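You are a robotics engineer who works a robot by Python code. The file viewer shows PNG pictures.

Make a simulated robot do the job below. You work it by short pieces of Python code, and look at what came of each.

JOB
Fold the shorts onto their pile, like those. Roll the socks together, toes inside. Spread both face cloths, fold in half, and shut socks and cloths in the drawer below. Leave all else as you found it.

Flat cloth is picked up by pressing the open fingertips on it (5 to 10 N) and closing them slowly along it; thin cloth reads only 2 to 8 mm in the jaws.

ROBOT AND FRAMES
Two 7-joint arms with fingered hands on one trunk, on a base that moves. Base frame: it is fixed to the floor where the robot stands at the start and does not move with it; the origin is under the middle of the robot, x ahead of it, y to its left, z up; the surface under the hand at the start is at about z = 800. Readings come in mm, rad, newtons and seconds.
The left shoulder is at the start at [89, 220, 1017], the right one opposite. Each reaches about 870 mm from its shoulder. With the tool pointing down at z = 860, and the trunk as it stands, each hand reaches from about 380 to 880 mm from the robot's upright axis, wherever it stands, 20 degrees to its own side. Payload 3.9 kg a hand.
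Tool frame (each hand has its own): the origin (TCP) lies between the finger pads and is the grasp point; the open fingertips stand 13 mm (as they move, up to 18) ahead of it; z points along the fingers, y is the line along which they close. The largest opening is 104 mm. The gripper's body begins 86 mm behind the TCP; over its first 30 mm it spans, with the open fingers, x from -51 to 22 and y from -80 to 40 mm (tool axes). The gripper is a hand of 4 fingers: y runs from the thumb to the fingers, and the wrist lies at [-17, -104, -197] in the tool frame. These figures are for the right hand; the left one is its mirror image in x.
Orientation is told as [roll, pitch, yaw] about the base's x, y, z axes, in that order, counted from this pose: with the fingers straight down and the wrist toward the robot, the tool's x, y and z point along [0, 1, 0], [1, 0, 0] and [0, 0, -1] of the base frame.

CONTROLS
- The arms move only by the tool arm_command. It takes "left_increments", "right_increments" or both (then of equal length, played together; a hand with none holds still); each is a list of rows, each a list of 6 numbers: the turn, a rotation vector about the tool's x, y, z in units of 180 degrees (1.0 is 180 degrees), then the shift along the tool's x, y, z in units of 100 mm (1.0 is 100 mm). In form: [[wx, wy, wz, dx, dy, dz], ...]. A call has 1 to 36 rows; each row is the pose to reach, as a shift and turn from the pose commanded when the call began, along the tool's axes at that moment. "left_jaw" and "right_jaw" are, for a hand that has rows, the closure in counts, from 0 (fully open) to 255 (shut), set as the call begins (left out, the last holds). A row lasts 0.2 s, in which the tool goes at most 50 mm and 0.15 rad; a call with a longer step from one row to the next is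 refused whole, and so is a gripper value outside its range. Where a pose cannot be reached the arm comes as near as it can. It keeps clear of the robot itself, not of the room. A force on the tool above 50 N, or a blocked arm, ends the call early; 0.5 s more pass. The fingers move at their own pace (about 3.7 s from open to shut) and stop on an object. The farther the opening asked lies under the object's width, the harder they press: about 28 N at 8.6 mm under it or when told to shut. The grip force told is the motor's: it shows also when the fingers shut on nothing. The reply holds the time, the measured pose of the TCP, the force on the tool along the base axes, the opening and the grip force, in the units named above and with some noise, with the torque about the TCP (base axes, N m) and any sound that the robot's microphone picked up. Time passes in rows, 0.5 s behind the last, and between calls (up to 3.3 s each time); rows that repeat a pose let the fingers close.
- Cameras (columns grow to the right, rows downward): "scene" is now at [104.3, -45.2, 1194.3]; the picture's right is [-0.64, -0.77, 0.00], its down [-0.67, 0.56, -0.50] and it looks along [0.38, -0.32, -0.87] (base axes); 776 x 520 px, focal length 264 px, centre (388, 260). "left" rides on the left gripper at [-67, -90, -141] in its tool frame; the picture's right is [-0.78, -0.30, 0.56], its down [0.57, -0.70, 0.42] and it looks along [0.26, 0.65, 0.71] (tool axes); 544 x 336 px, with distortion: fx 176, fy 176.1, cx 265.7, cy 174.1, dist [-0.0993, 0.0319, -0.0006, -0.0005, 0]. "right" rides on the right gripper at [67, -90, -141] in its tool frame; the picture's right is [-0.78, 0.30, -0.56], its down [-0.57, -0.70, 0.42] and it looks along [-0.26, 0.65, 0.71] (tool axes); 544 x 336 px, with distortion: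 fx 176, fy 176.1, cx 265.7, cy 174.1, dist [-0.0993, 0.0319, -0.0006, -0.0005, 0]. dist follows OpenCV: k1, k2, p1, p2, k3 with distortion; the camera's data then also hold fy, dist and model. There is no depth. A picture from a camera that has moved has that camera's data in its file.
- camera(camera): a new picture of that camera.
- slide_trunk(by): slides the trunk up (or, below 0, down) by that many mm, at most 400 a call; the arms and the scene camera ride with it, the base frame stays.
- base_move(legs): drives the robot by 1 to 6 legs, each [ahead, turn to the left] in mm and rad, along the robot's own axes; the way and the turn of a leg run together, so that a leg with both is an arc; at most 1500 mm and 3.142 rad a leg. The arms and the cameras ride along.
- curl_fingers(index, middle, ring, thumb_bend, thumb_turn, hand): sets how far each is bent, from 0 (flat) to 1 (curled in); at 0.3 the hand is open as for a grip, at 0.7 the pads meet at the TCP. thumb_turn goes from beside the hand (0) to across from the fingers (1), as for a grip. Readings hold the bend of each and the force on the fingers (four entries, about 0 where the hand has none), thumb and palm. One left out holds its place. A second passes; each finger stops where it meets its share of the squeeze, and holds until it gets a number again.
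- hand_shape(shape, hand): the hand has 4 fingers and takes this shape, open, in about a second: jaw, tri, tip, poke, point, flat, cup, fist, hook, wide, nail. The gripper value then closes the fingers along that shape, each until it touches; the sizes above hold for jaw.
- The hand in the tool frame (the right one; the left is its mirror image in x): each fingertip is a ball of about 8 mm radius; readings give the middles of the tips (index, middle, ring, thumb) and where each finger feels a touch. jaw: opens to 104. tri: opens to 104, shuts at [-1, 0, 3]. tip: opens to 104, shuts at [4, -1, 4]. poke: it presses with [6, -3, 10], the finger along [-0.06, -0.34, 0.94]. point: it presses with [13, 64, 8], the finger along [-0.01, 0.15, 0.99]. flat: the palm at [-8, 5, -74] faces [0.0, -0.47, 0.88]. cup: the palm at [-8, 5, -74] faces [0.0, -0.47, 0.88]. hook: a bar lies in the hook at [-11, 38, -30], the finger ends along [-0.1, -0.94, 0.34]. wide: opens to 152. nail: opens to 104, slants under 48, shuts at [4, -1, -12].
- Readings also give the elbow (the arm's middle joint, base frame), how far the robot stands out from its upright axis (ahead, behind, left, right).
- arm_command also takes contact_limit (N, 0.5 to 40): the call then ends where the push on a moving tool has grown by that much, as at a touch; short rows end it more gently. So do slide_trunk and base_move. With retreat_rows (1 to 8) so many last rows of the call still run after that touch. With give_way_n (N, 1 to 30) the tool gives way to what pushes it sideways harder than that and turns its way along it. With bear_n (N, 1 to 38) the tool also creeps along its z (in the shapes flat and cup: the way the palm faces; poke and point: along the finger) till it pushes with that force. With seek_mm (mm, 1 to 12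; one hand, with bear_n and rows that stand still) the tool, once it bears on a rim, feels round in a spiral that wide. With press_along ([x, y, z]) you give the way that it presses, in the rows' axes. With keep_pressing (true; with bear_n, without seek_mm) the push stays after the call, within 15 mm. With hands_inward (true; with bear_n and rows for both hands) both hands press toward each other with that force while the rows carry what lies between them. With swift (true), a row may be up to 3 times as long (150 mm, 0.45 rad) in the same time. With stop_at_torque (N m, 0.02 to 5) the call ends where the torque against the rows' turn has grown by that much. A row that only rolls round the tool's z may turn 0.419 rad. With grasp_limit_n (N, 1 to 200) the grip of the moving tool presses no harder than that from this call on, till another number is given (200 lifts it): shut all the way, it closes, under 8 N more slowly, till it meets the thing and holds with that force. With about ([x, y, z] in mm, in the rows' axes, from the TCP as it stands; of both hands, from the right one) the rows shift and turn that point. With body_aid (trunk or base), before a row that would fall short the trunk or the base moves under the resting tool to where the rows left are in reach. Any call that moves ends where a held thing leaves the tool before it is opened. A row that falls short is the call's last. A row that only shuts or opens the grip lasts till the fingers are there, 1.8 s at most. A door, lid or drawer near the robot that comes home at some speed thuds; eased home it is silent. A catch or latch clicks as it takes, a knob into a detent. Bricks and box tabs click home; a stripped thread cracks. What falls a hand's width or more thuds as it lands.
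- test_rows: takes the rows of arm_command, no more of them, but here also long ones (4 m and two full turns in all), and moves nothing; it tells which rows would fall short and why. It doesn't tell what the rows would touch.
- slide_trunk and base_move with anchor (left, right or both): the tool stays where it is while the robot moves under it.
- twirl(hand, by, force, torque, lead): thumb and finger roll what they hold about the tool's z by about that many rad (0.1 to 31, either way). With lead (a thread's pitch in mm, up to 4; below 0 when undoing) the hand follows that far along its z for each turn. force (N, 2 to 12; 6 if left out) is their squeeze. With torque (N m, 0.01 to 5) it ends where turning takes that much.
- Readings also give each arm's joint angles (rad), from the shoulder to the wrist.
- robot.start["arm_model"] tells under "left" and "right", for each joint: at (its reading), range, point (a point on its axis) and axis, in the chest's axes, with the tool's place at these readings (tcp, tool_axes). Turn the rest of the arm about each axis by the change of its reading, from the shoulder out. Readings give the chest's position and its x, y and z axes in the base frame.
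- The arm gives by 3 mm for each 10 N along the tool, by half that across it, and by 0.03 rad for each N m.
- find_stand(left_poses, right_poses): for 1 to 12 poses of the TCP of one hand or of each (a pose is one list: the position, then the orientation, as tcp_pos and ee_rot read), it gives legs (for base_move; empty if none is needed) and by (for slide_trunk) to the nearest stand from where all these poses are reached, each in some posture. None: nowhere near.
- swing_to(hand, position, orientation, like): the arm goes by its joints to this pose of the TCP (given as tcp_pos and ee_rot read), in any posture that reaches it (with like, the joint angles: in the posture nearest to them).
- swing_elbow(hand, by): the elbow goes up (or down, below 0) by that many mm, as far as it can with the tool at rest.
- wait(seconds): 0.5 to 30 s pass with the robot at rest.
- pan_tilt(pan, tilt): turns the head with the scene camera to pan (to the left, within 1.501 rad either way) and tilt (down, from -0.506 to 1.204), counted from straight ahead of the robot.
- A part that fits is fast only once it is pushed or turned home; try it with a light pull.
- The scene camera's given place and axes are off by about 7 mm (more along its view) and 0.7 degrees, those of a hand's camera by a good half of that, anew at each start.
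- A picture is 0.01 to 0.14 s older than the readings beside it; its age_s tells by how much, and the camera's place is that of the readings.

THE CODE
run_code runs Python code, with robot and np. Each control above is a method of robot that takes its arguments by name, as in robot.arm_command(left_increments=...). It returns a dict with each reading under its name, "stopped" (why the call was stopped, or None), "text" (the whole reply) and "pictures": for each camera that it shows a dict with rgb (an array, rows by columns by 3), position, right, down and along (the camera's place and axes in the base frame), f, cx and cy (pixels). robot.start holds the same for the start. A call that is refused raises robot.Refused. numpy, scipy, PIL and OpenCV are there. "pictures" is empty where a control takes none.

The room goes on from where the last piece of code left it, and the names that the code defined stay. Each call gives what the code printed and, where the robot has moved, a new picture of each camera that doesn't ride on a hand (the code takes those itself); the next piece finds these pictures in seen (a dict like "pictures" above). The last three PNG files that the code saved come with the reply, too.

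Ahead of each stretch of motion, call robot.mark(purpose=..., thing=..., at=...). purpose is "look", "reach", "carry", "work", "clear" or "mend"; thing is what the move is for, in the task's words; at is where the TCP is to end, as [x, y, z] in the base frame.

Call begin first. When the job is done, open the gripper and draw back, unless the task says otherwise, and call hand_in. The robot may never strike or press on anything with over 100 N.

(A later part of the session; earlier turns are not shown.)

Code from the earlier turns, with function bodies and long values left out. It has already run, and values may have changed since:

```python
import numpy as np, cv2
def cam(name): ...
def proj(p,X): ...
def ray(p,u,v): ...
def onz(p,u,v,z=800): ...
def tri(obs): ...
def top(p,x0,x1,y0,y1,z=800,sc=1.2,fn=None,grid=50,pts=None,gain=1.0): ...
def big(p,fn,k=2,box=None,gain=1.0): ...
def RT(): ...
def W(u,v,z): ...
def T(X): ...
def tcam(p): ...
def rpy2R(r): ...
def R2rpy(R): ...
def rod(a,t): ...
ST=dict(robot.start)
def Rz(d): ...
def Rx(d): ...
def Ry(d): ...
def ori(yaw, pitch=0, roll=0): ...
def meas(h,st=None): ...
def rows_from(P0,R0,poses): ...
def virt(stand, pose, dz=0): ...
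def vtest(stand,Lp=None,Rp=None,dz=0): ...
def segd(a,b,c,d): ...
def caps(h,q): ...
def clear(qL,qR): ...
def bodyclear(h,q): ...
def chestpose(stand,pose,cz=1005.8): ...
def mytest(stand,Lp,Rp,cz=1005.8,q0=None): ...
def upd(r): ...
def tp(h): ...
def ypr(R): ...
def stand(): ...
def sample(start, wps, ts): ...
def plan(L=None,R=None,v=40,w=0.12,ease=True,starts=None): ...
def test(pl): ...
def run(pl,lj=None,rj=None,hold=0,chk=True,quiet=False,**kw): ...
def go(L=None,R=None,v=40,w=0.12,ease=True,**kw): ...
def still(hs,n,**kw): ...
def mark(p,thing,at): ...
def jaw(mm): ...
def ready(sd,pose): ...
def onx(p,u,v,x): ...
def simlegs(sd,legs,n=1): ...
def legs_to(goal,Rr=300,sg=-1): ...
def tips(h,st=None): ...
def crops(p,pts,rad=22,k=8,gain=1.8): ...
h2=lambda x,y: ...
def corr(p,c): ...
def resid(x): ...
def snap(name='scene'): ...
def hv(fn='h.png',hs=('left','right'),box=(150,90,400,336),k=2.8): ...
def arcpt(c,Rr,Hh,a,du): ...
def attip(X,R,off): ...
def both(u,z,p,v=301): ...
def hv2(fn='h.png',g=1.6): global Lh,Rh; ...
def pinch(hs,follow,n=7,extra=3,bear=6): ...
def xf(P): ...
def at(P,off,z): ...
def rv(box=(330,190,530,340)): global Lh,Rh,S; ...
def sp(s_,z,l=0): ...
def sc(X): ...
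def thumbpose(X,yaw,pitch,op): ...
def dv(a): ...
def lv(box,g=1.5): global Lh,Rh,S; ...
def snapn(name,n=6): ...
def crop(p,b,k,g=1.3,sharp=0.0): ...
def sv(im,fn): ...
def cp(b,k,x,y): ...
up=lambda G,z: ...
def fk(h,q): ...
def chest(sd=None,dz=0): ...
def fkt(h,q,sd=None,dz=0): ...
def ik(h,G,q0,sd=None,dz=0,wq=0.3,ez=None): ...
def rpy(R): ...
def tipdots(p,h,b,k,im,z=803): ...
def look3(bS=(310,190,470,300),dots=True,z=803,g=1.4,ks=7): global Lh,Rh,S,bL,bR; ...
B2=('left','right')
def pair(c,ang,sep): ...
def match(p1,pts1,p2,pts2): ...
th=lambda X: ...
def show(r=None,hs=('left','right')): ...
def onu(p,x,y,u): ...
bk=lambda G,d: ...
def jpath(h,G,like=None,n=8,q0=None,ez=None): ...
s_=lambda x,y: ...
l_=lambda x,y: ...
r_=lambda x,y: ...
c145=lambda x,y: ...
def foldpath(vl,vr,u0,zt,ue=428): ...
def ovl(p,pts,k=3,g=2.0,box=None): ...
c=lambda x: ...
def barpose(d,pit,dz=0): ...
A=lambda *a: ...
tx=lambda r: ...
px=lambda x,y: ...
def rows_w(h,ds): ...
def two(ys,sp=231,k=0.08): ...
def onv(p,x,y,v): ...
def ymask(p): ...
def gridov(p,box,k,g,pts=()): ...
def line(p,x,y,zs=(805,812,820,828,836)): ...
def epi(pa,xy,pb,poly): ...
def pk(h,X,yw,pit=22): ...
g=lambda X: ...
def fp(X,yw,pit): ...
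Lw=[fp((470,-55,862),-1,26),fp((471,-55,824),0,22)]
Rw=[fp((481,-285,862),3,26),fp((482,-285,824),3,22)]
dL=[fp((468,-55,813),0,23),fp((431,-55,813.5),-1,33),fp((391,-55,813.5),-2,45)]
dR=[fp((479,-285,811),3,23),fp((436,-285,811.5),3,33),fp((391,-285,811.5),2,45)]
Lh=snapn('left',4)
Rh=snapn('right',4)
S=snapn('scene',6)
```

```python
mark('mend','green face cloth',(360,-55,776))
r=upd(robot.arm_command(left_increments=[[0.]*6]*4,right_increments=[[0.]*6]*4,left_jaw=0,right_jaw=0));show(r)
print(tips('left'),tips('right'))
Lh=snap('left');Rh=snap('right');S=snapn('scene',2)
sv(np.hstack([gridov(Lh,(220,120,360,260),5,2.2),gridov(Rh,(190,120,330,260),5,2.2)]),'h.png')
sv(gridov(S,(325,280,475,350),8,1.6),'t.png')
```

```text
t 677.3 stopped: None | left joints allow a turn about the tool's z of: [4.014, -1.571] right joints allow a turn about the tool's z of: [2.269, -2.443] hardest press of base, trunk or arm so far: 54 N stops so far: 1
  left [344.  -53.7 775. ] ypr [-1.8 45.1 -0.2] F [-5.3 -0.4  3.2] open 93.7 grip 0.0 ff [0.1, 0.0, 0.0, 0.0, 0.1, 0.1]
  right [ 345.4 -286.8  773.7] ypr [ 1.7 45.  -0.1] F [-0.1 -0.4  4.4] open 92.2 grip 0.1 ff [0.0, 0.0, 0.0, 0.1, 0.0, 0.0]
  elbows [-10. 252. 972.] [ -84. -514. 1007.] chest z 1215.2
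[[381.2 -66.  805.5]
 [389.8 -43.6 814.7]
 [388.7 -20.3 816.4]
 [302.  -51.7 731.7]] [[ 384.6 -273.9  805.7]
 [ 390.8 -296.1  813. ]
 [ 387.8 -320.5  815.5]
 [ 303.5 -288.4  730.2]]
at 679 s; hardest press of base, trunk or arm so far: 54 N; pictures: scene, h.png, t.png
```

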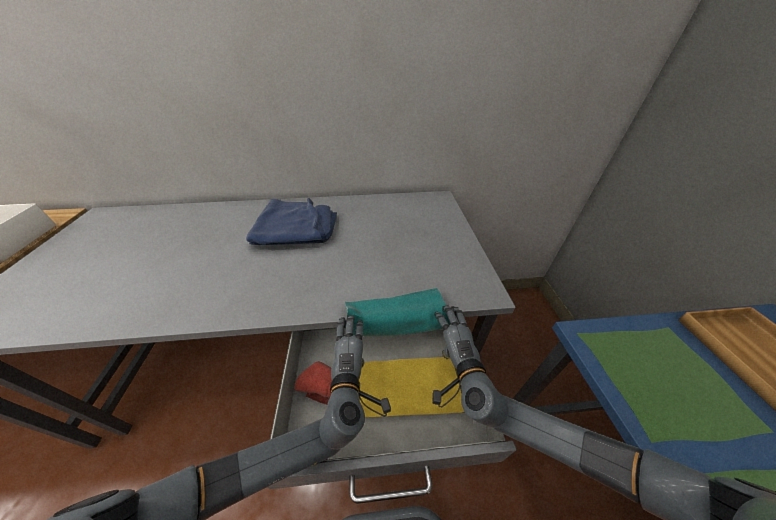

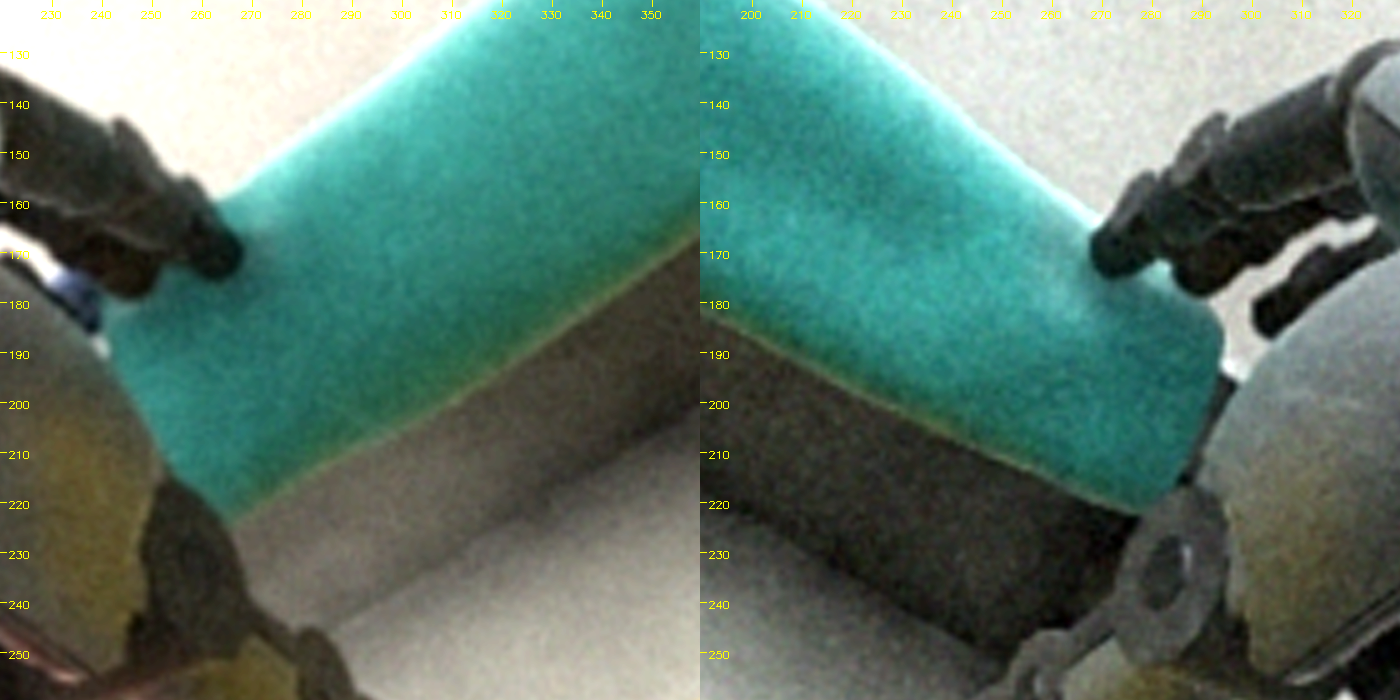

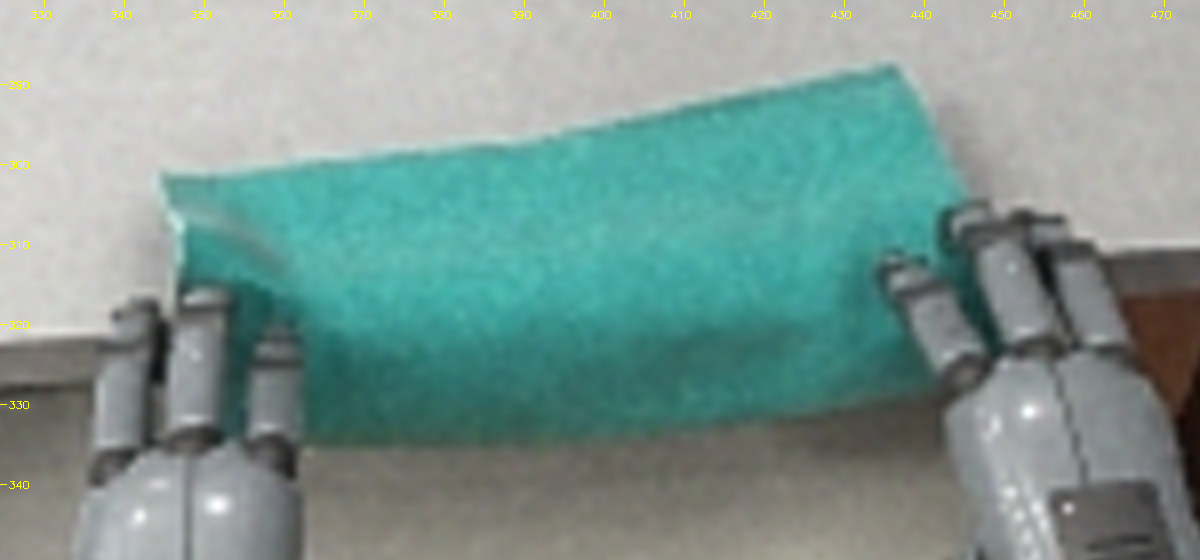

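```python
dl=[(a,0,z) for a,z in((3,1.5),(6,2),(9,2),(12,1.5),(15,1),(18,0.5),(21,0),(24,0))]
r=upd(robot.arm_command(left_increments=rows_w('left',dl),right_increments=rows_w('right',dl),contact_limit=14));show(r)
print(tips('left'),tips('right'))
Lh=snap('left');Rh=snap('right');S=snapn('scene',2)
sv(np.hstack([gridov(Lh,(220,120,360,260),5,2.2),gridov(Rh,(190,120,330,260),5,2.2)]),'h.png')
sv(gridov(S,(325,275,475,345),8,1.6),'t.png')
```

```text
t 685.1 stopped: None | left joints allow a turn about the tool's z of: [4.363, -1.571] right joints allow a turn about the tool's z of: [2.269, -2.443] hardest press of base, trunk or arm so far: 54 N stops so far: 1
  left [369.3 -53.7 777.9] ypr [-1.6 45.4 -0.5] F [-2.5 -0.8  7.5] open 93.1 grip 0.1 ff [0.0, 0.0, 0.0, 0.0, 0.0, 0.0]
  right [ 369.5 -286.8  774.8] ypr [ 1.7 45.2  0. ] F [-0.1 -0.1  6. ] open 92.8 grip 0.2 ff [0.0, 0.0, 0.0, 0.0, 0.0, 0.0]
  elbows [  2. 245. 974.] [ -69. -507. 1003.] chest z 1215.2
[[409.2 -67.2 814.4]
 [413.6 -44.6 816.5]
 [413.7 -20.2 819.4]
 [327.5 -51.9 734.3]] [[ 408.  -273.6  809.3]
 [ 414.8 -296.1  814.3]
 [ 411.7 -320.5  816.7]
 [ 327.8 -288.4  731.2]]
at 687 s; hardest press of base, trunk or arm so far: 54 N; pictures: scene, h.png, t.png
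```

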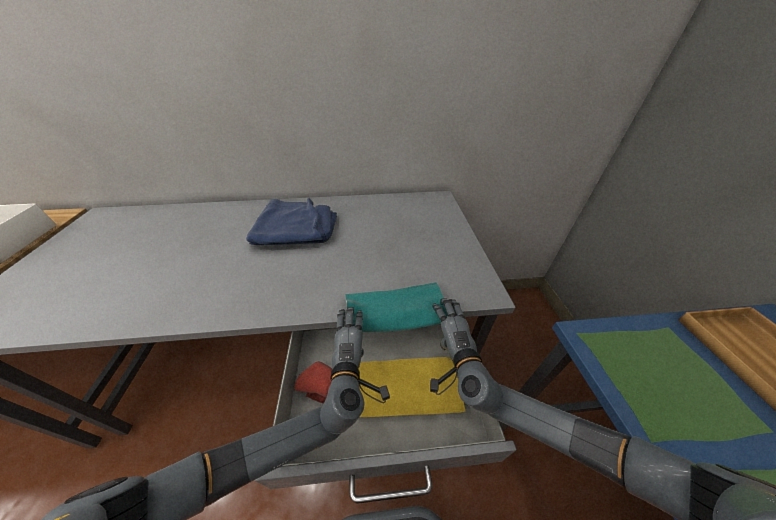

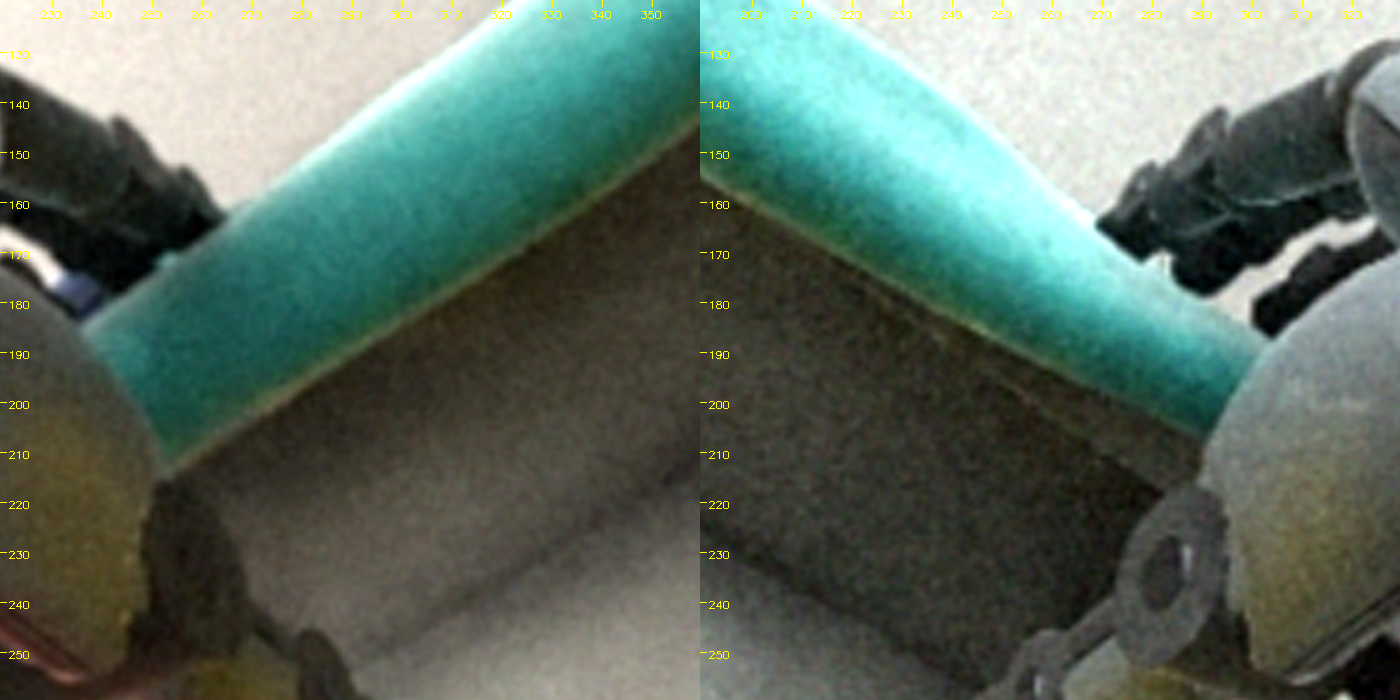

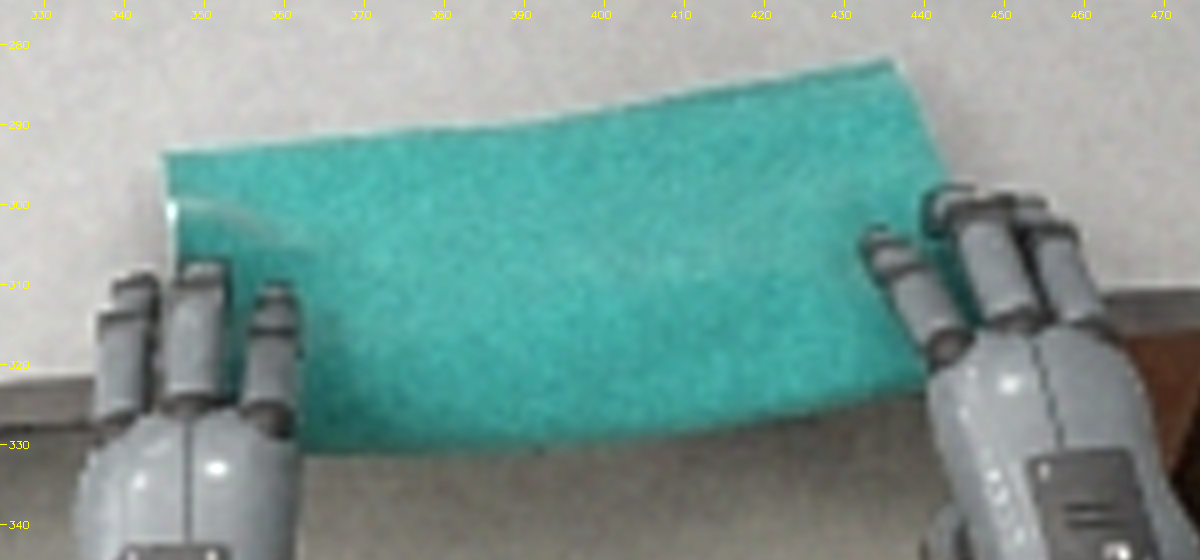

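```python
Lh=snapn('left',3);Rh=snapn('right',3);S=snapn('scene',5)
for uu in (350,365,380):
    print(uu,'L bot',[onu(Lh,x,y,uu).round().tolist() for x,y in((253,213),(300,185))],'top',[onu(Lh,x,y,uu).round().tolist() for x,y in((250,175),(290,144))],'R bot',[onu(Rh,x,y,uu).round().tolist() for x,y in((290,207),(240,183))],'top',[onu(Rh,x,y,uu).round().tolist() for x,y in((295,183),(250,148))])
for xy in ((364,331),(400,330),(436,324)): print([onz(S,*xy,z).round().tolist() for z in (805,795,785)])
print('hems',onz(S,345,293.5,809).round(),onz(S,436,281.5,809).round())
for h in B2: print(h,fkt(h,np.array(ST[h+'_joint angles']))[2].round())
print({k:v for k,v in ST.items() if 'bend' in k or 'finger' in k})
sv(gridov(S,(400,330,620,500),5,1.7),'t.png')
```

```text
350 L bot [[350.0, -50.0, 785.0], [350.0, -99.0, 782.0]] top [[350.0, -69.0, 813.0], [350.0, -112.0, 814.0]] R bot [[350.0, -291.0, 790.0], [350.0, -243.0, 782.0]] top [[350.0, -281.0, 809.0], [350.0, -232.0, 809.0]]
365 L bot [[365.0, -44.0, 782.0], [365.0, -97.0, 779.0]] top [[365.0, -64.0, 813.0], [365.0, -111.0, 814.0]] R bot [[365.0, -299.0, 788.0], [365.0, -245.0, 779.0]] top [[365.0, -287.0, 809.0], [365.0, -234.0, 810.0]]
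380 L bot [[380.0, -37.0, 779.0], [380.0, -95.0, 776.0]] top [[380.0, -60.0, 813.0], [380.0, -111.0, 815.0]] R bot [[380.0, -306.0, 786.0], [380.0, -248.0, 777.0]] top [[380.0, -294.0, 810.0], [380.0, -235.0, 810.0]]
[[355.0, -74.0, 805.0], [362.0, -74.0, 795.0], [368.0, -73.0, 785.0]]
[[348.0, -171.0, 805.0], [355.0, -172.0, 795.0], [361.0, -173.0, 785.0]]
[[357.0, -272.0, 805.0], [364.0, -275.0, 795.0], [370.0, -277.0, 785.0]]
hems [489. -21. 809.] [ 510. -308.  809.]
left [[-120.   63. 1215.]
 [-113.  132. 1217.]
 [ -82.  174. 1147.]
 [   0.  245.  974.]
 [  55.  180.  900.]
 [ 157.  -29.  842.]
 [ 212.  -31.  834.]]
right [[-120. -244. 1215.]
 [-117. -314. 1216.]
 [-109. -377. 1156.]
 [ -70. -506. 1003.]
 [   2. -472.  923.]
 [ 157. -310.  839.]
 [ 211. -308.  831.]]
{'left_bend': [0.34, 0.3, 0.3, 0.36, 0.98], 'left_finger forces': [0.0, 0.0, 0.0, 0.0, 0.0, 0.0], 'left_fingertips': [[-12.3, 54.3, 3.2], [10.4, 58.4, 4.1], [34.8, 60.1, 1.5], [0.7, -60.4, 0.8]], 'right_bend': [0.35, 0.3, 0.3, 0.37, 0.97], 'right_finger forces': [0.0, 0.0, 0.0, 0.0, 0.0, 0.0], 'right_fingertips': [[12.1, 51.9, 3.3], [-10.6, 59.7, 4.1], [-34.9, 58.8, -0.3], [-0.3, -60.4, 1.1]]}
at 694 s; hardest press of base, trunk or arm so far: 54 N; pictures: t.png
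```

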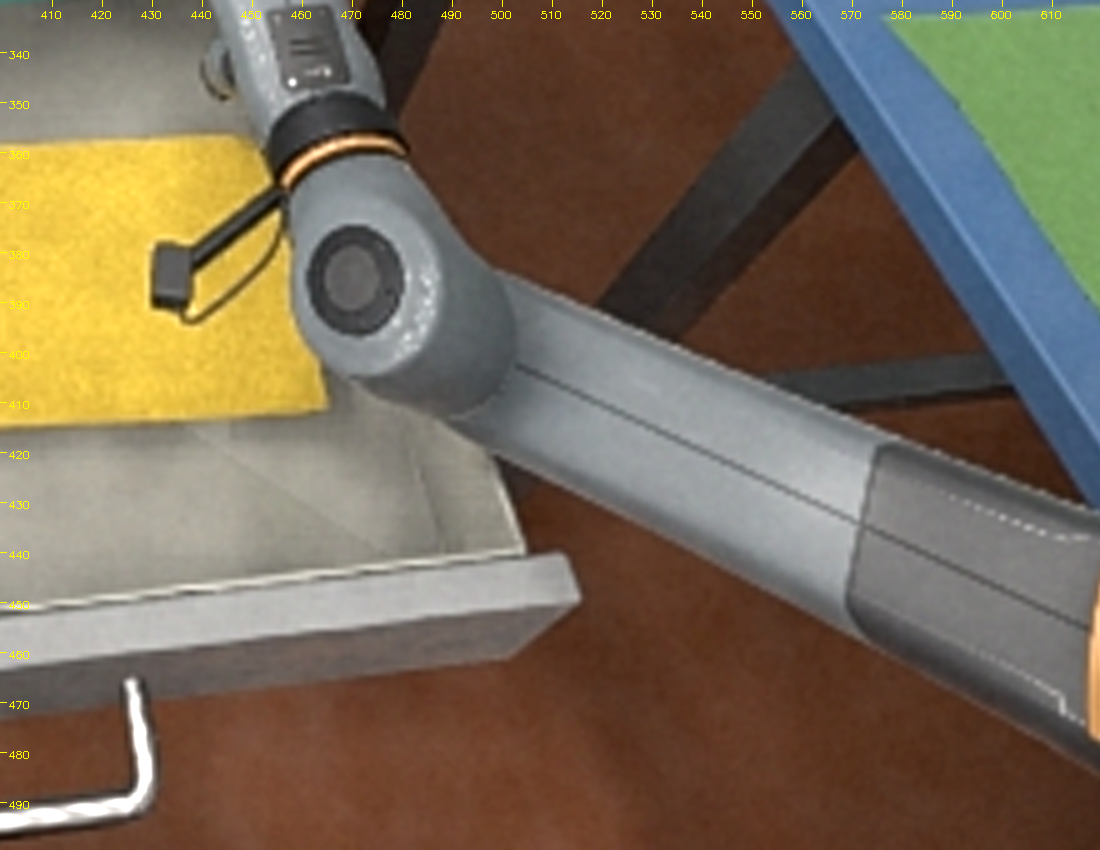

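```python
dl=[(a,0,z) for a,z in((3,0),(7,0),(11,0),(15,0),(19,0),(22,0),(23,3),(22,10),(19,19),(14,26))]
dr=[(a,0,z) for a,z in((3,0.5),(6,0.5),(10,0.5),(14,0.5),(17,0.5),(19,0.5),(20,3),(19,11),(16,21),(12,29))]
r=upd(robot.arm_command(left_increments=rows_w('left',dl),right_increments=rows_w('right',dr)));show(r)
print(tips('left'),tips('right'))
Lh=snapn('left',2);Rh=snapn('right',2);S=snapn('scene',4)
sv(np.hstack([gridov(Lh,(220,130,360,270),5,2.0),gridov(Rh,(190,130,330,270),5,2.0)]),'h.png')
sv(gridov(S,(325,270,475,340),8,1.6),'t.png')
```

```text
t 698.5 stopped: None | left joints allow a turn about the tool's z of: [4.363, -1.571] right joints allow a turn about the tool's z of: [2.269, -2.269] hardest press of base, trunk or arm so far: 54 N stops so far: 1
  left [384.3 -53.6 799.3] ypr [-1.8 44.5 -0.1] F [-1.8 -0.3  0.2] open 95.1 grip 0.0 ff [0.0, 0.0, 0.1, 0.1, 0.1, 0.0]
  right [ 383.4 -286.6  800.2] ypr [ 1.8 44.6 -0.1] F [ 1.1 -0.   0.9] open 95.7 grip 0.1 ff [0.0, 0.0, 0.1, 0.0, 0.1, 0.1]
  elbows [  9. 249. 980.] [ -68. -510. 1008.] chest z 1216.1
[[426.3 -67.3 836.2]
 [430.  -44.2 837.7]
 [429.3 -20.2 840.3]
 [341.8 -51.5 756.4]] [[ 426.7 -273.4  839.2]
 [ 429.1 -295.8  839.2]
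 [ 426.1 -320.2  841.8]
 [ 341.2 -288.2  757. ]]
at 703 s; hardest press of base, trunk or arm so far: 54 N; pictures: scene, h.png, t.png
```

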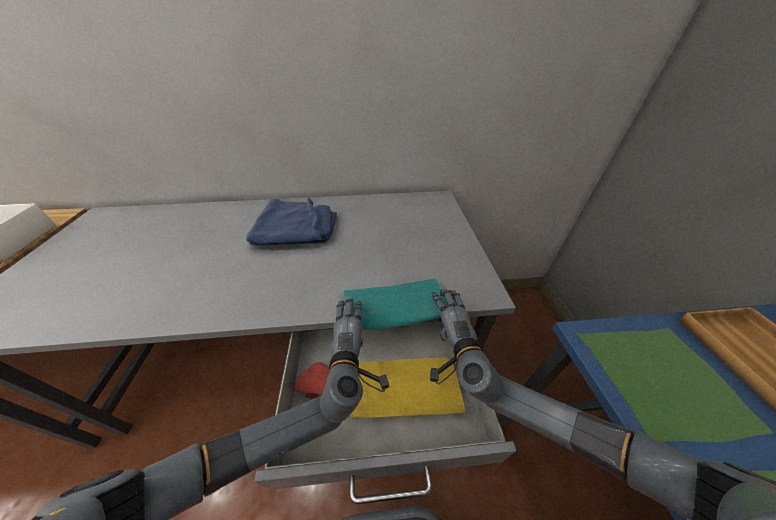

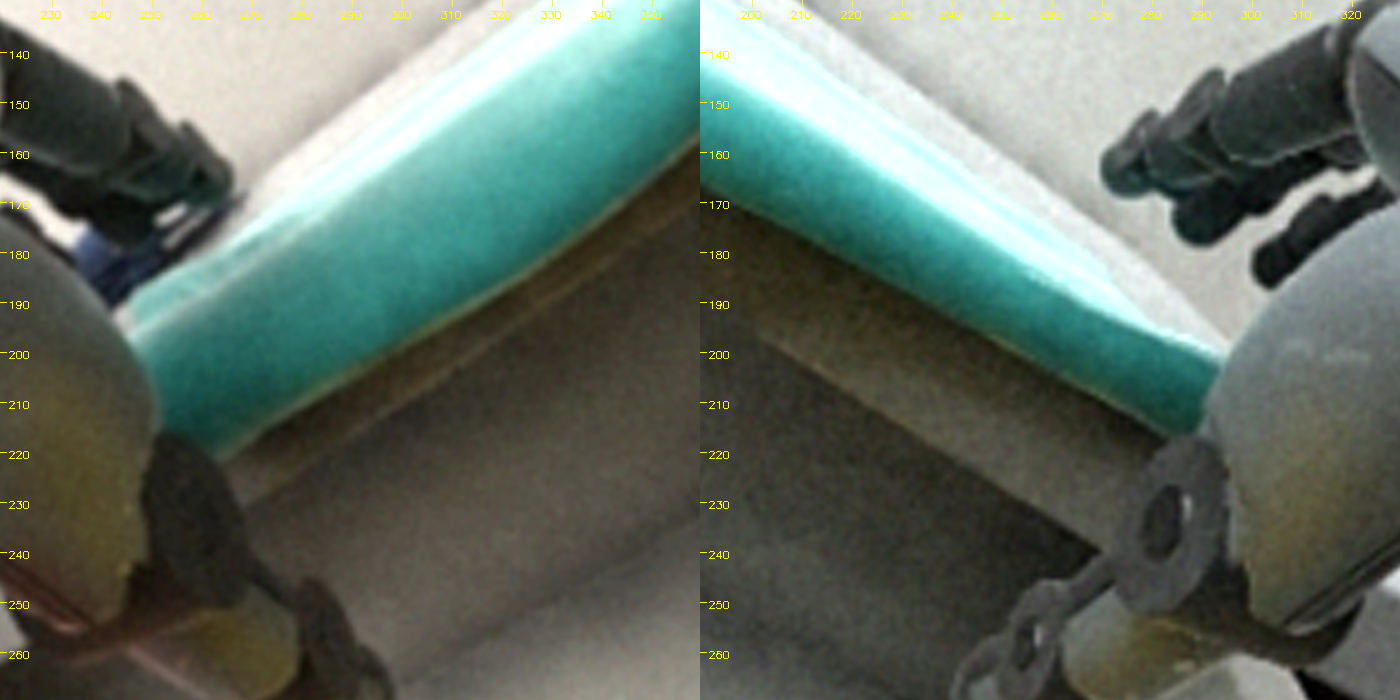

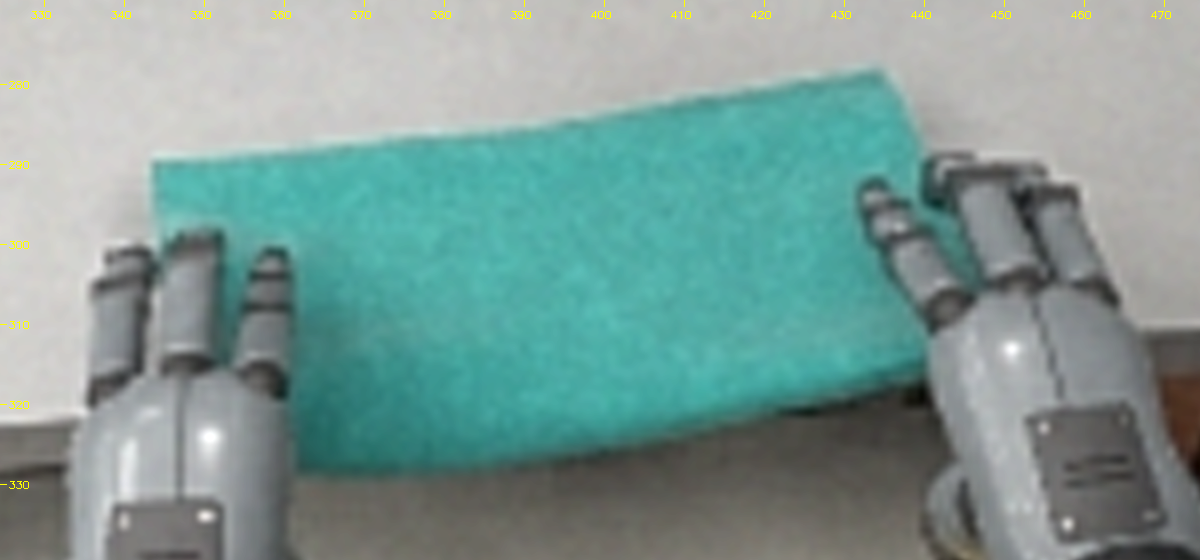

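```python
Lh=snapn('left',4);Rh=snapn('right',4);S=snapn('scene',6)
print(np.round(Lh['position']),np.round(Rh['position']))
for uu in (365,380,395):
    print(uu,'L bot',[onu(Lh,x,y,uu).round().tolist() for x,y in((263,220),(300,199),(340,172))],'top',[onu(Lh,x,y,uu).round().tolist() for x,y in((250,193),(285,170))],'R bot',[onu(Rh,x,y,uu).round().tolist() for x,y in((285,216),(240,191))],'top',[onu(Rh,x,y,uu).round().tolist() for x,y in((290,199),(255,182))])
for xy in ((363,328.8),(380,328.3),(400,325.8),(420,321.5),(439,316)): print([onz(S,*xy,z).round().tolist() for z in (810,800,790)])
print('hems',onz(S,343.5,289.3,809).round(),onz(S,434.5,278,809).round())
print('table lower edge',[onu(Lh,x,y,396).round().tolist() for x,y in((267,230),(340,183))],[onu(Rh,x,y,396).round().tolist() for x,y in((265,238),(200,197))])
sv(np.hstack([ovl(Lh,[],2,1.8,(160,0,544,336)),ovl(Rh,[],2,1.8,(0,0,384,336))]),'h.png')
```

```text
[ 222. -115.  836.] [ 222. -221.  833.]
365 L bot [[365.0, -54.0, 795.0], [365.0, -92.0, 793.0], [365.0, -130.0, 793.0]] top [[365.0, -59.0, 821.0], [365.0, -96.0, 820.0]] R bot [[365.0, -294.0, 805.0], [365.0, -247.0, 801.0]] top [[365.0, -287.0, 820.0], [365.0, -253.0, 814.0]]
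380 L bot [[380.0, -47.0, 791.0], [380.0, -89.0, 788.0], [380.0, -132.0, 788.0]] top [[380.0, -54.0, 820.0], [380.0, -94.0, 818.0]] R bot [[380.0, -301.0, 802.0], [380.0, -250.0, 798.0]] top [[380.0, -294.0, 819.0], [380.0, -256.0, 813.0]]
395 L bot [[395.0, -41.0, 786.0], [395.0, -87.0, 784.0], [395.0, -134.0, 784.0]] top [[395.0, -48.0, 818.0], [395.0, -92.0, 817.0]] R bot [[395.0, -309.0, 799.0], [395.0, -253.0, 794.0]] top [[395.0, -301.0, 818.0], [395.0, -259.0, 811.0]]
[[360.0, -72.0, 810.0], [367.0, -72.0, 800.0], [373.0, -71.0, 790.0]]
[[357.0, -117.0, 810.0], [364.0, -118.0, 800.0], [370.0, -118.0, 790.0]]
[[359.0, -172.0, 810.0], [366.0, -173.0, 800.0], [372.0, -174.0, 790.0]]
[[367.0, -229.0, 810.0], [374.0, -231.0, 800.0], [381.0, -233.0, 790.0]]
[[380.0, -285.0, 810.0], [387.0, -288.0, 800.0], [394.0, -291.0, 790.0]]
hems [508. -17. 809.] [ 526. -307.  809.]
table lower edge [[396.0, -37.0, 774.0], [396.0, -128.0, 774.0]] [[396.0, -307.0, 766.0], [396.0, -224.0, 766.0]]
at 711 s; hardest press of base, trunk or arm so far: 54 N; pictures: h.png
```

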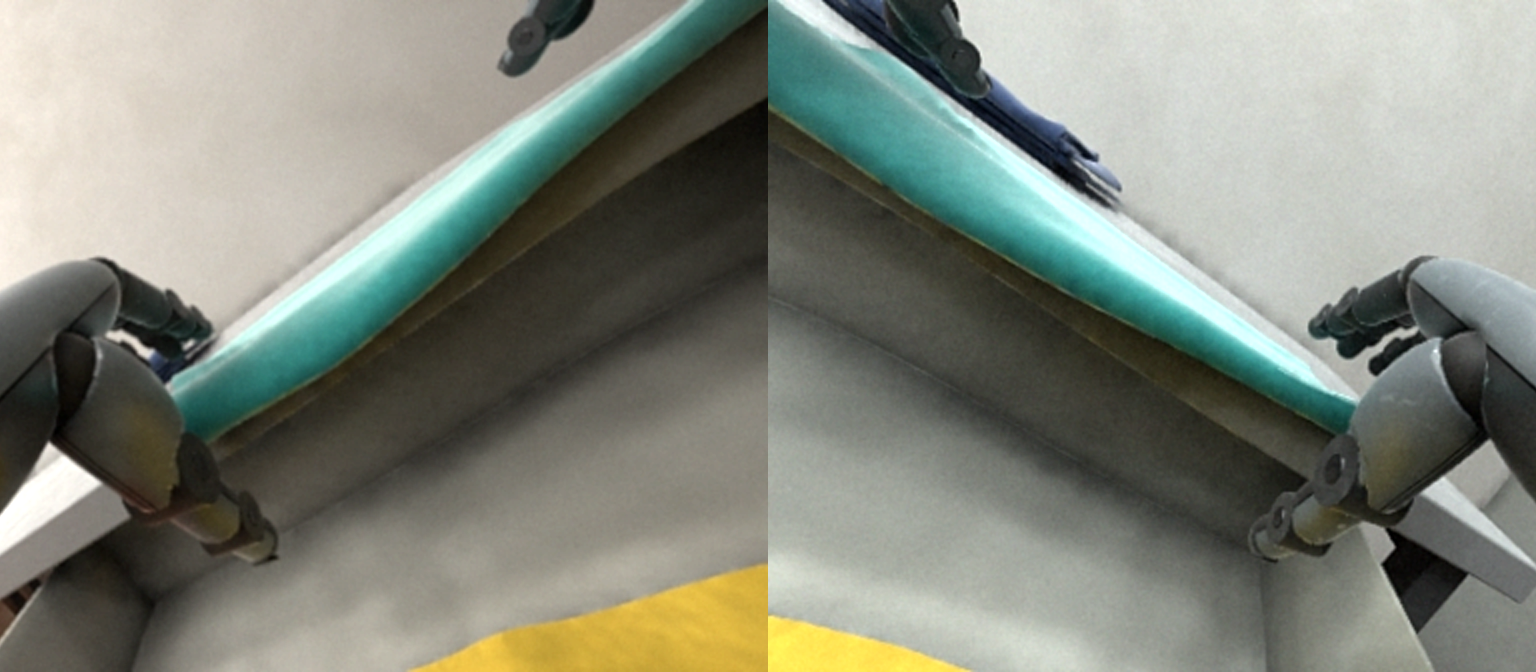

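```python
mark('reach','green face cloth',(385,-55,812))
Lw=[(A(393,-55,808),ori(-2,55))];Rw=[(A(388,-282,815),ori(3,55))]
go(L=Lw,R=Rw,v=4,w=0.03,lj=jaw(46),rj=jaw(46),hold=2)
print(tips('left'),tips('right'))
Lh=snapn('left',2);Rh=snapn('right',2);S=snapn('scene',3)
sv(np.hstack([gridov(Lh,(230,150,340,260),7,2.0),gridov(Rh,(200,150,310,260),7,2.0)]),'h.png')
sv(gridov(S,(325,270,475,340),8,1.6),'t.png')
```

```text
t 713.5 stopped: None | left joints allow a turn about the tool's z of: [2.618, -1.571] right joints allow a turn about the tool's z of: [2.443, -2.618] hardest press of base, trunk or arm so far: 54 N stops so far: 1
  left [393.2 -54.8 807.9] ypr [-1.3 54.9 -0.6] F [-1.7 -0.2  0.6] open 45.2 grip 0.1 ff [0.0, 0.0, 0.0, 0.1, 0.0, 0.0]
  right [ 387.5 -282.3  815.2] ypr [ 3.2 54.9  0. ] F [ 1.3 -0.7  1. ] open 44.9 grip 0.1 ff [0.1, 0.0, 0.0, 0.0, 0.0, 0.0]
  elbows [ 16. 238. 979.] [ -58. -508. 1008.] chest z 1216.2
[[412.5 -65.1 829.8]
 [414.8 -44.5 831.1]
 [412.9 -23.9 832.1]
 [377.7 -54.  780.1]] [[ 407.6 -271.4  836.9]
 [ 409.8 -292.7  838.1]
 [ 407.3 -313.   839.8]
 [ 372.2 -282.5  787.5]]
at 714 s; hardest press of base, trunk or arm so far: 54 N; pictures: scene, h.png, t.png
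```

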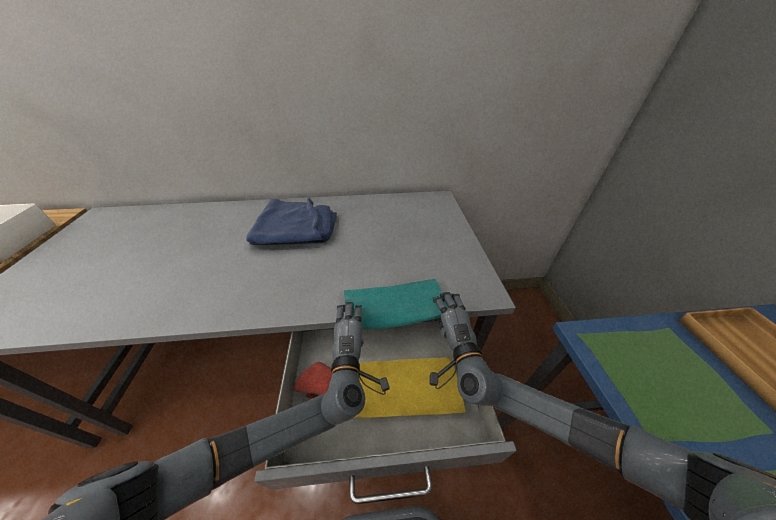

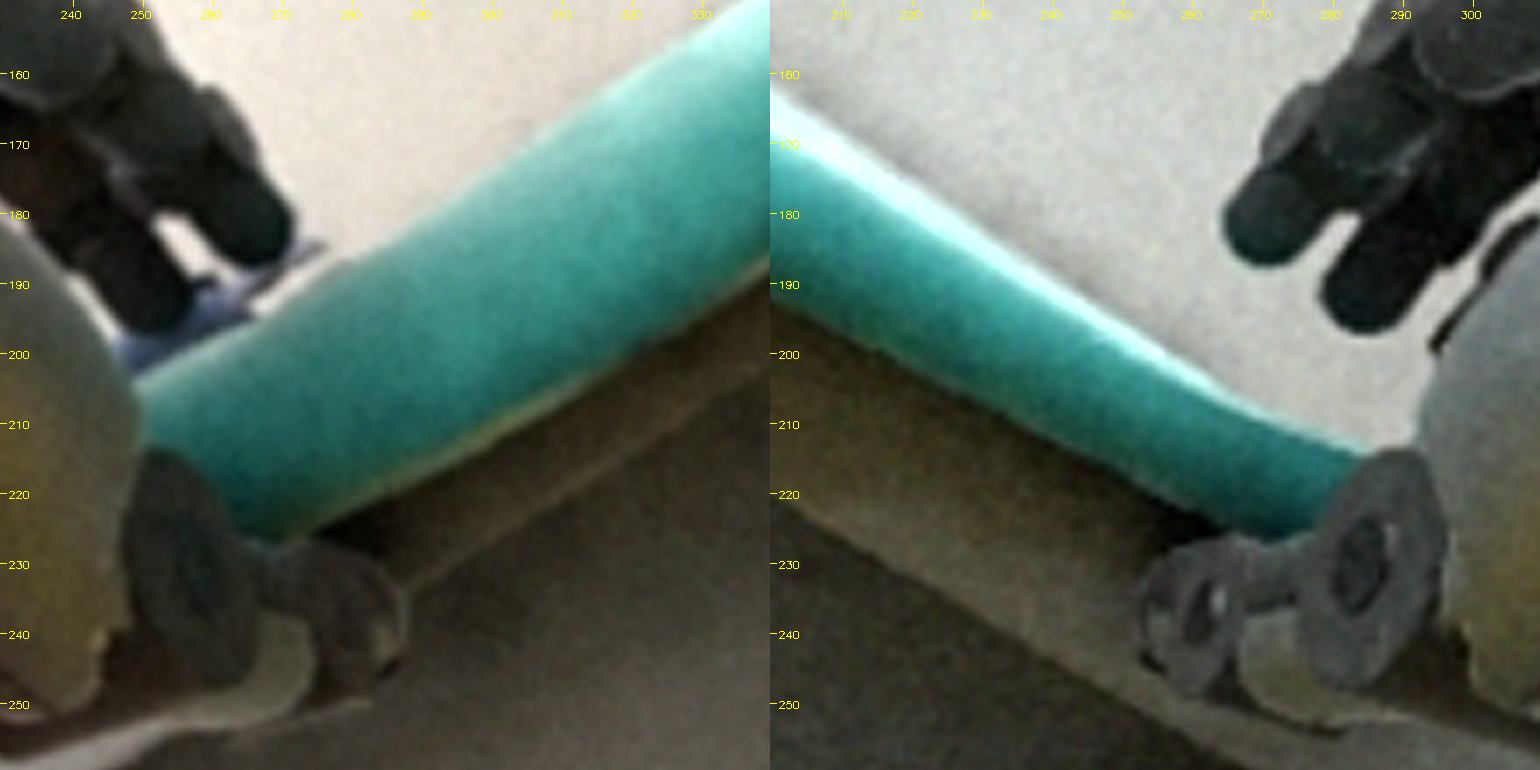

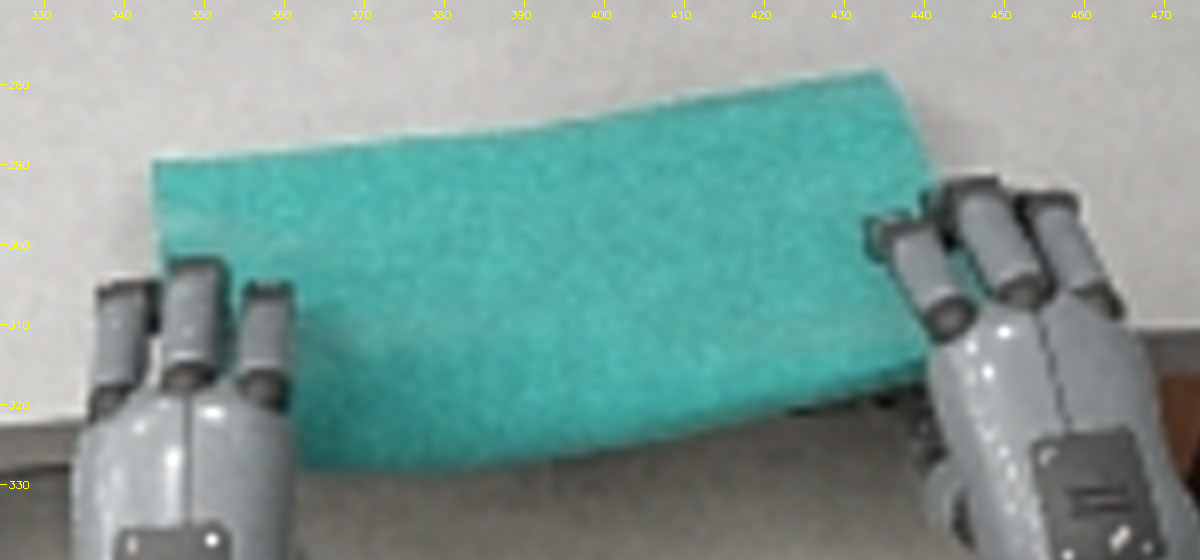

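```python
dl=[(-2,0,6),(-4,0,11),(-6,0,13),(-7,0,12),(-7.5,0,10),(-8,0,8),(-8,0,7),(-8,0,6),(-8,0,6),(-8,0,6),(-8,0,6)]
dr=[(0.5,0,-1)]*11
r=upd(robot.arm_command(left_increments=rows_w('left',dl),right_increments=rows_w('right',dr),left_jaw=255,right_jaw=255));show(r)
print(tips('left'),tips('right'))
Lh=snapn('left',2);Rh=snapn('right',2);S=snapn('scene',3)
sv(np.hstack([gridov(Lh,(230,150,340,260),7,2.0),gridov(Rh,(200,150,310,260),7,2.0)]),'h.png')
sv(gridov(S,(325,270,475,340),8,1.6),'t.png')
```

```text
t 716.1 stopped: None | left joints allow a turn about the tool's z of: [2.618, -1.745] right joints allow a turn about the tool's z of: [2.443, -2.618] hardest press of base, trunk or arm so far: 54 N stops so far: 1
  left [385.3 -54.9 814.7] ypr [-1.2 55.1 -0.7] F [-1.2 -0.4  3.9] open 0.0 grip 28.2 ff [0.1, 0.1, 0.0, 0.1, 0.1, 0.1]
  right [ 388.2 -282.2  814.2] ypr [ 3.1 55.   0. ] F [ 1.2 -0.   1.6] open 0.0 grip 28.3 ff [0.0, 0.1, 0.0, 0.0, 0.1, 0.0]
  elbows [ 11. 243. 979.] [ -57. -508. 1008.] chest z 1216.2
[[393.5 -61.7 818.9]
 [393.4 -44.8 817.5]
 [388.1 -25.5 815.5]
 [381.  -54.2 802.9]] [[ 395.  -274.4  814.9]
 [ 394.4 -292.4  816.4]
 [ 389.7 -310.5  813.8]
 [ 385.4 -283.7  803.4]]
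at 716 s; hardest press of base, trunk or arm so far: 54 N; pictures: scene, h.png, t.png
```

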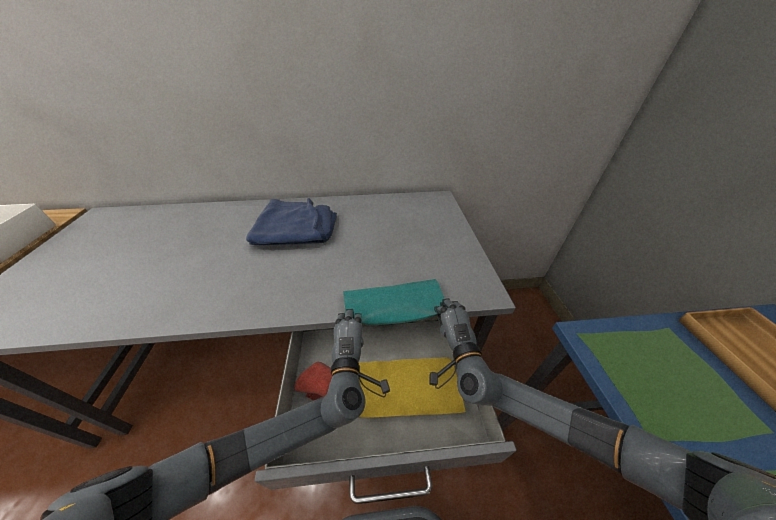

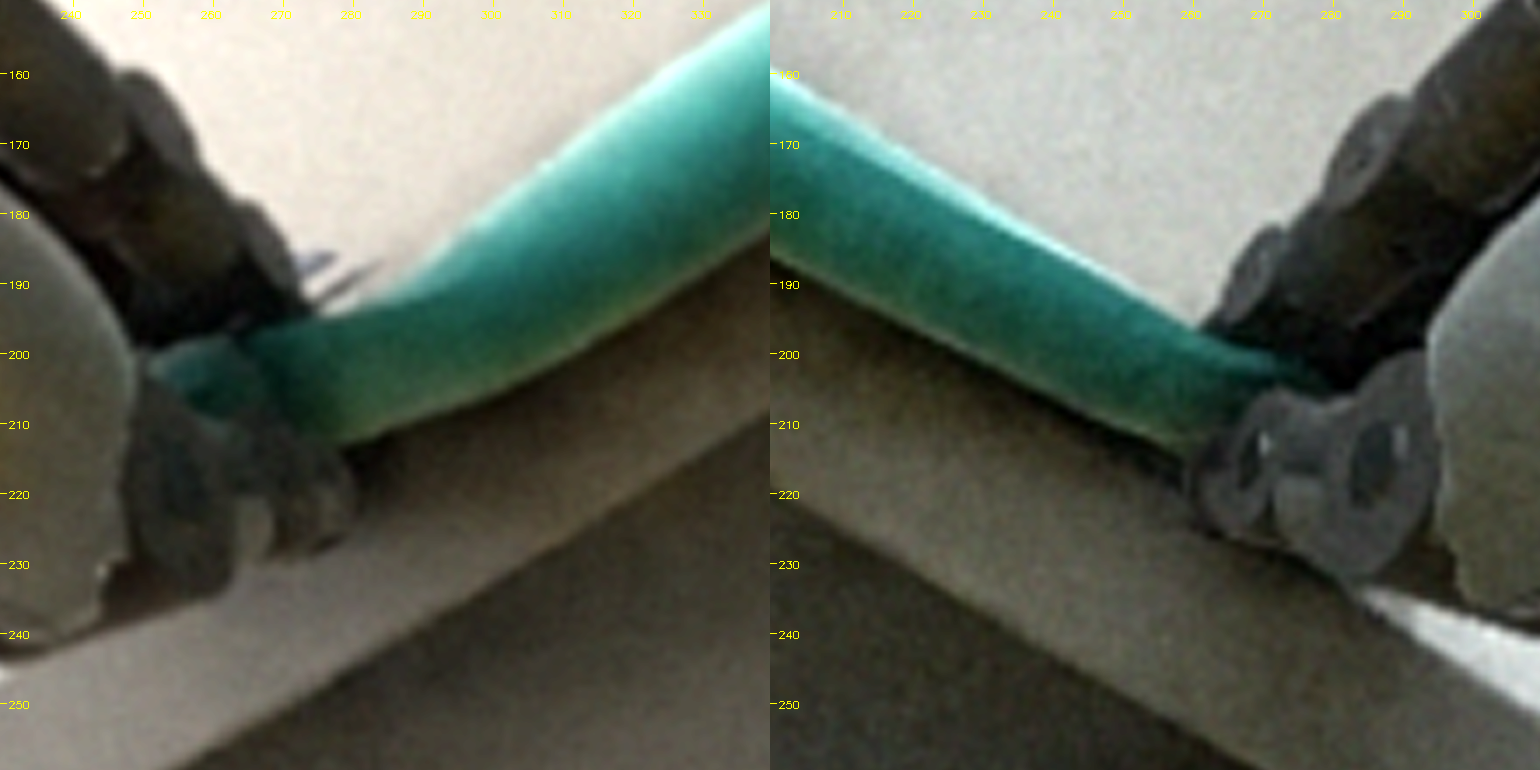

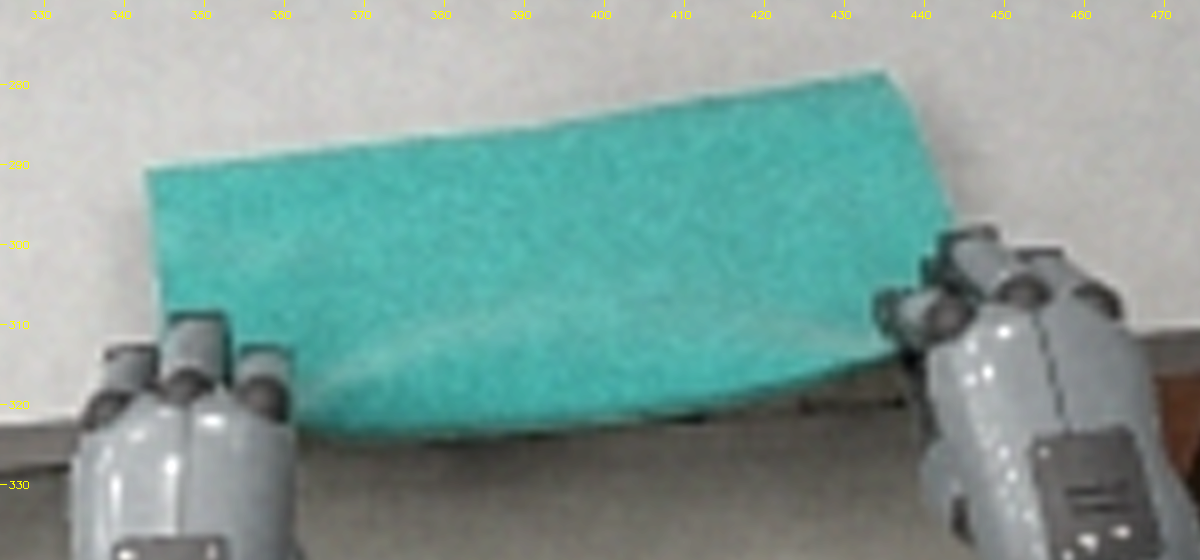

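```python
mark('carry','green face cloth',(225,-60,712))
def two2(ys,sp=227.5,ex=19):
    L=[];R=[]
    for u_,v_,z_,p_,ang in ys:   # ang: direction of the cloth from the hands, 0 level, 90 down; ex share
        a=np.radians(ang);P=A(u_,v_,z_)
        L.append((P+A(np.cos(a),0,-np.sin(a))*ex,ori(-2,p_)));R.append((P-[0,sp,0],ori(3,p_)))
    return dict(L=L,R=R)
up_=two2([(372,-56,855,48,20),(352,-57,905,40,50),(322,-58,925,33,70),(338,-60,875,33,90),(362,-60,835,35,90)],sp=226.5)
up_['L'][0]=(A(378,-55,852),ori(-2,48))
pl=plan(**up_,v=22);print(test(pl))
run(pl,hold=2)
Lh=snap('left');Rh=snap('right');Lh=snapn('left',2);Rh=snapn('right',2);S=snapn('scene',2)
sv(np.hstack([ovl(Lh,[],2,2.0,(160,0,544,336)),ovl(Rh,[],2,2.0,(0,0,384,336))]),'h.png')
sv(ovl(S,[],5,1.7,(280,270,500,420)),'t.png')
```

```text
every row is in reach
t 719.3 stopped: None | left joints allow a turn about the tool's z of: [4.189, -1.396] right joints allow a turn about the tool's z of: [2.269, -5.76] hardest press of base, trunk or arm so far: 54 N stops so far: 1
  left [361.9 -60.4 814.5] ypr [-2.2 34.7  0.3] F [-1.2 -0.9  0.6] open 0.0 grip 27.5 ff [0.0, 0.0, 0.0, 0.1, 0.0, 0.0]
  right [ 362.  -286.3  834.7] ypr [ 3.2 34.8 -0.2] F [0.9 0.3 1. ] open 0.0 grip 28.1 ff [0.0, 0.0, 0.0, 0.0, 0.1, 0.0]
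  elbows [ -2. 257. 979.] [ -79. -535. 1031.] chest z 1215.6
at 720 s; hardest press of base, trunk or arm so far: 54 N; pictures: scene, h.png, t.png
```

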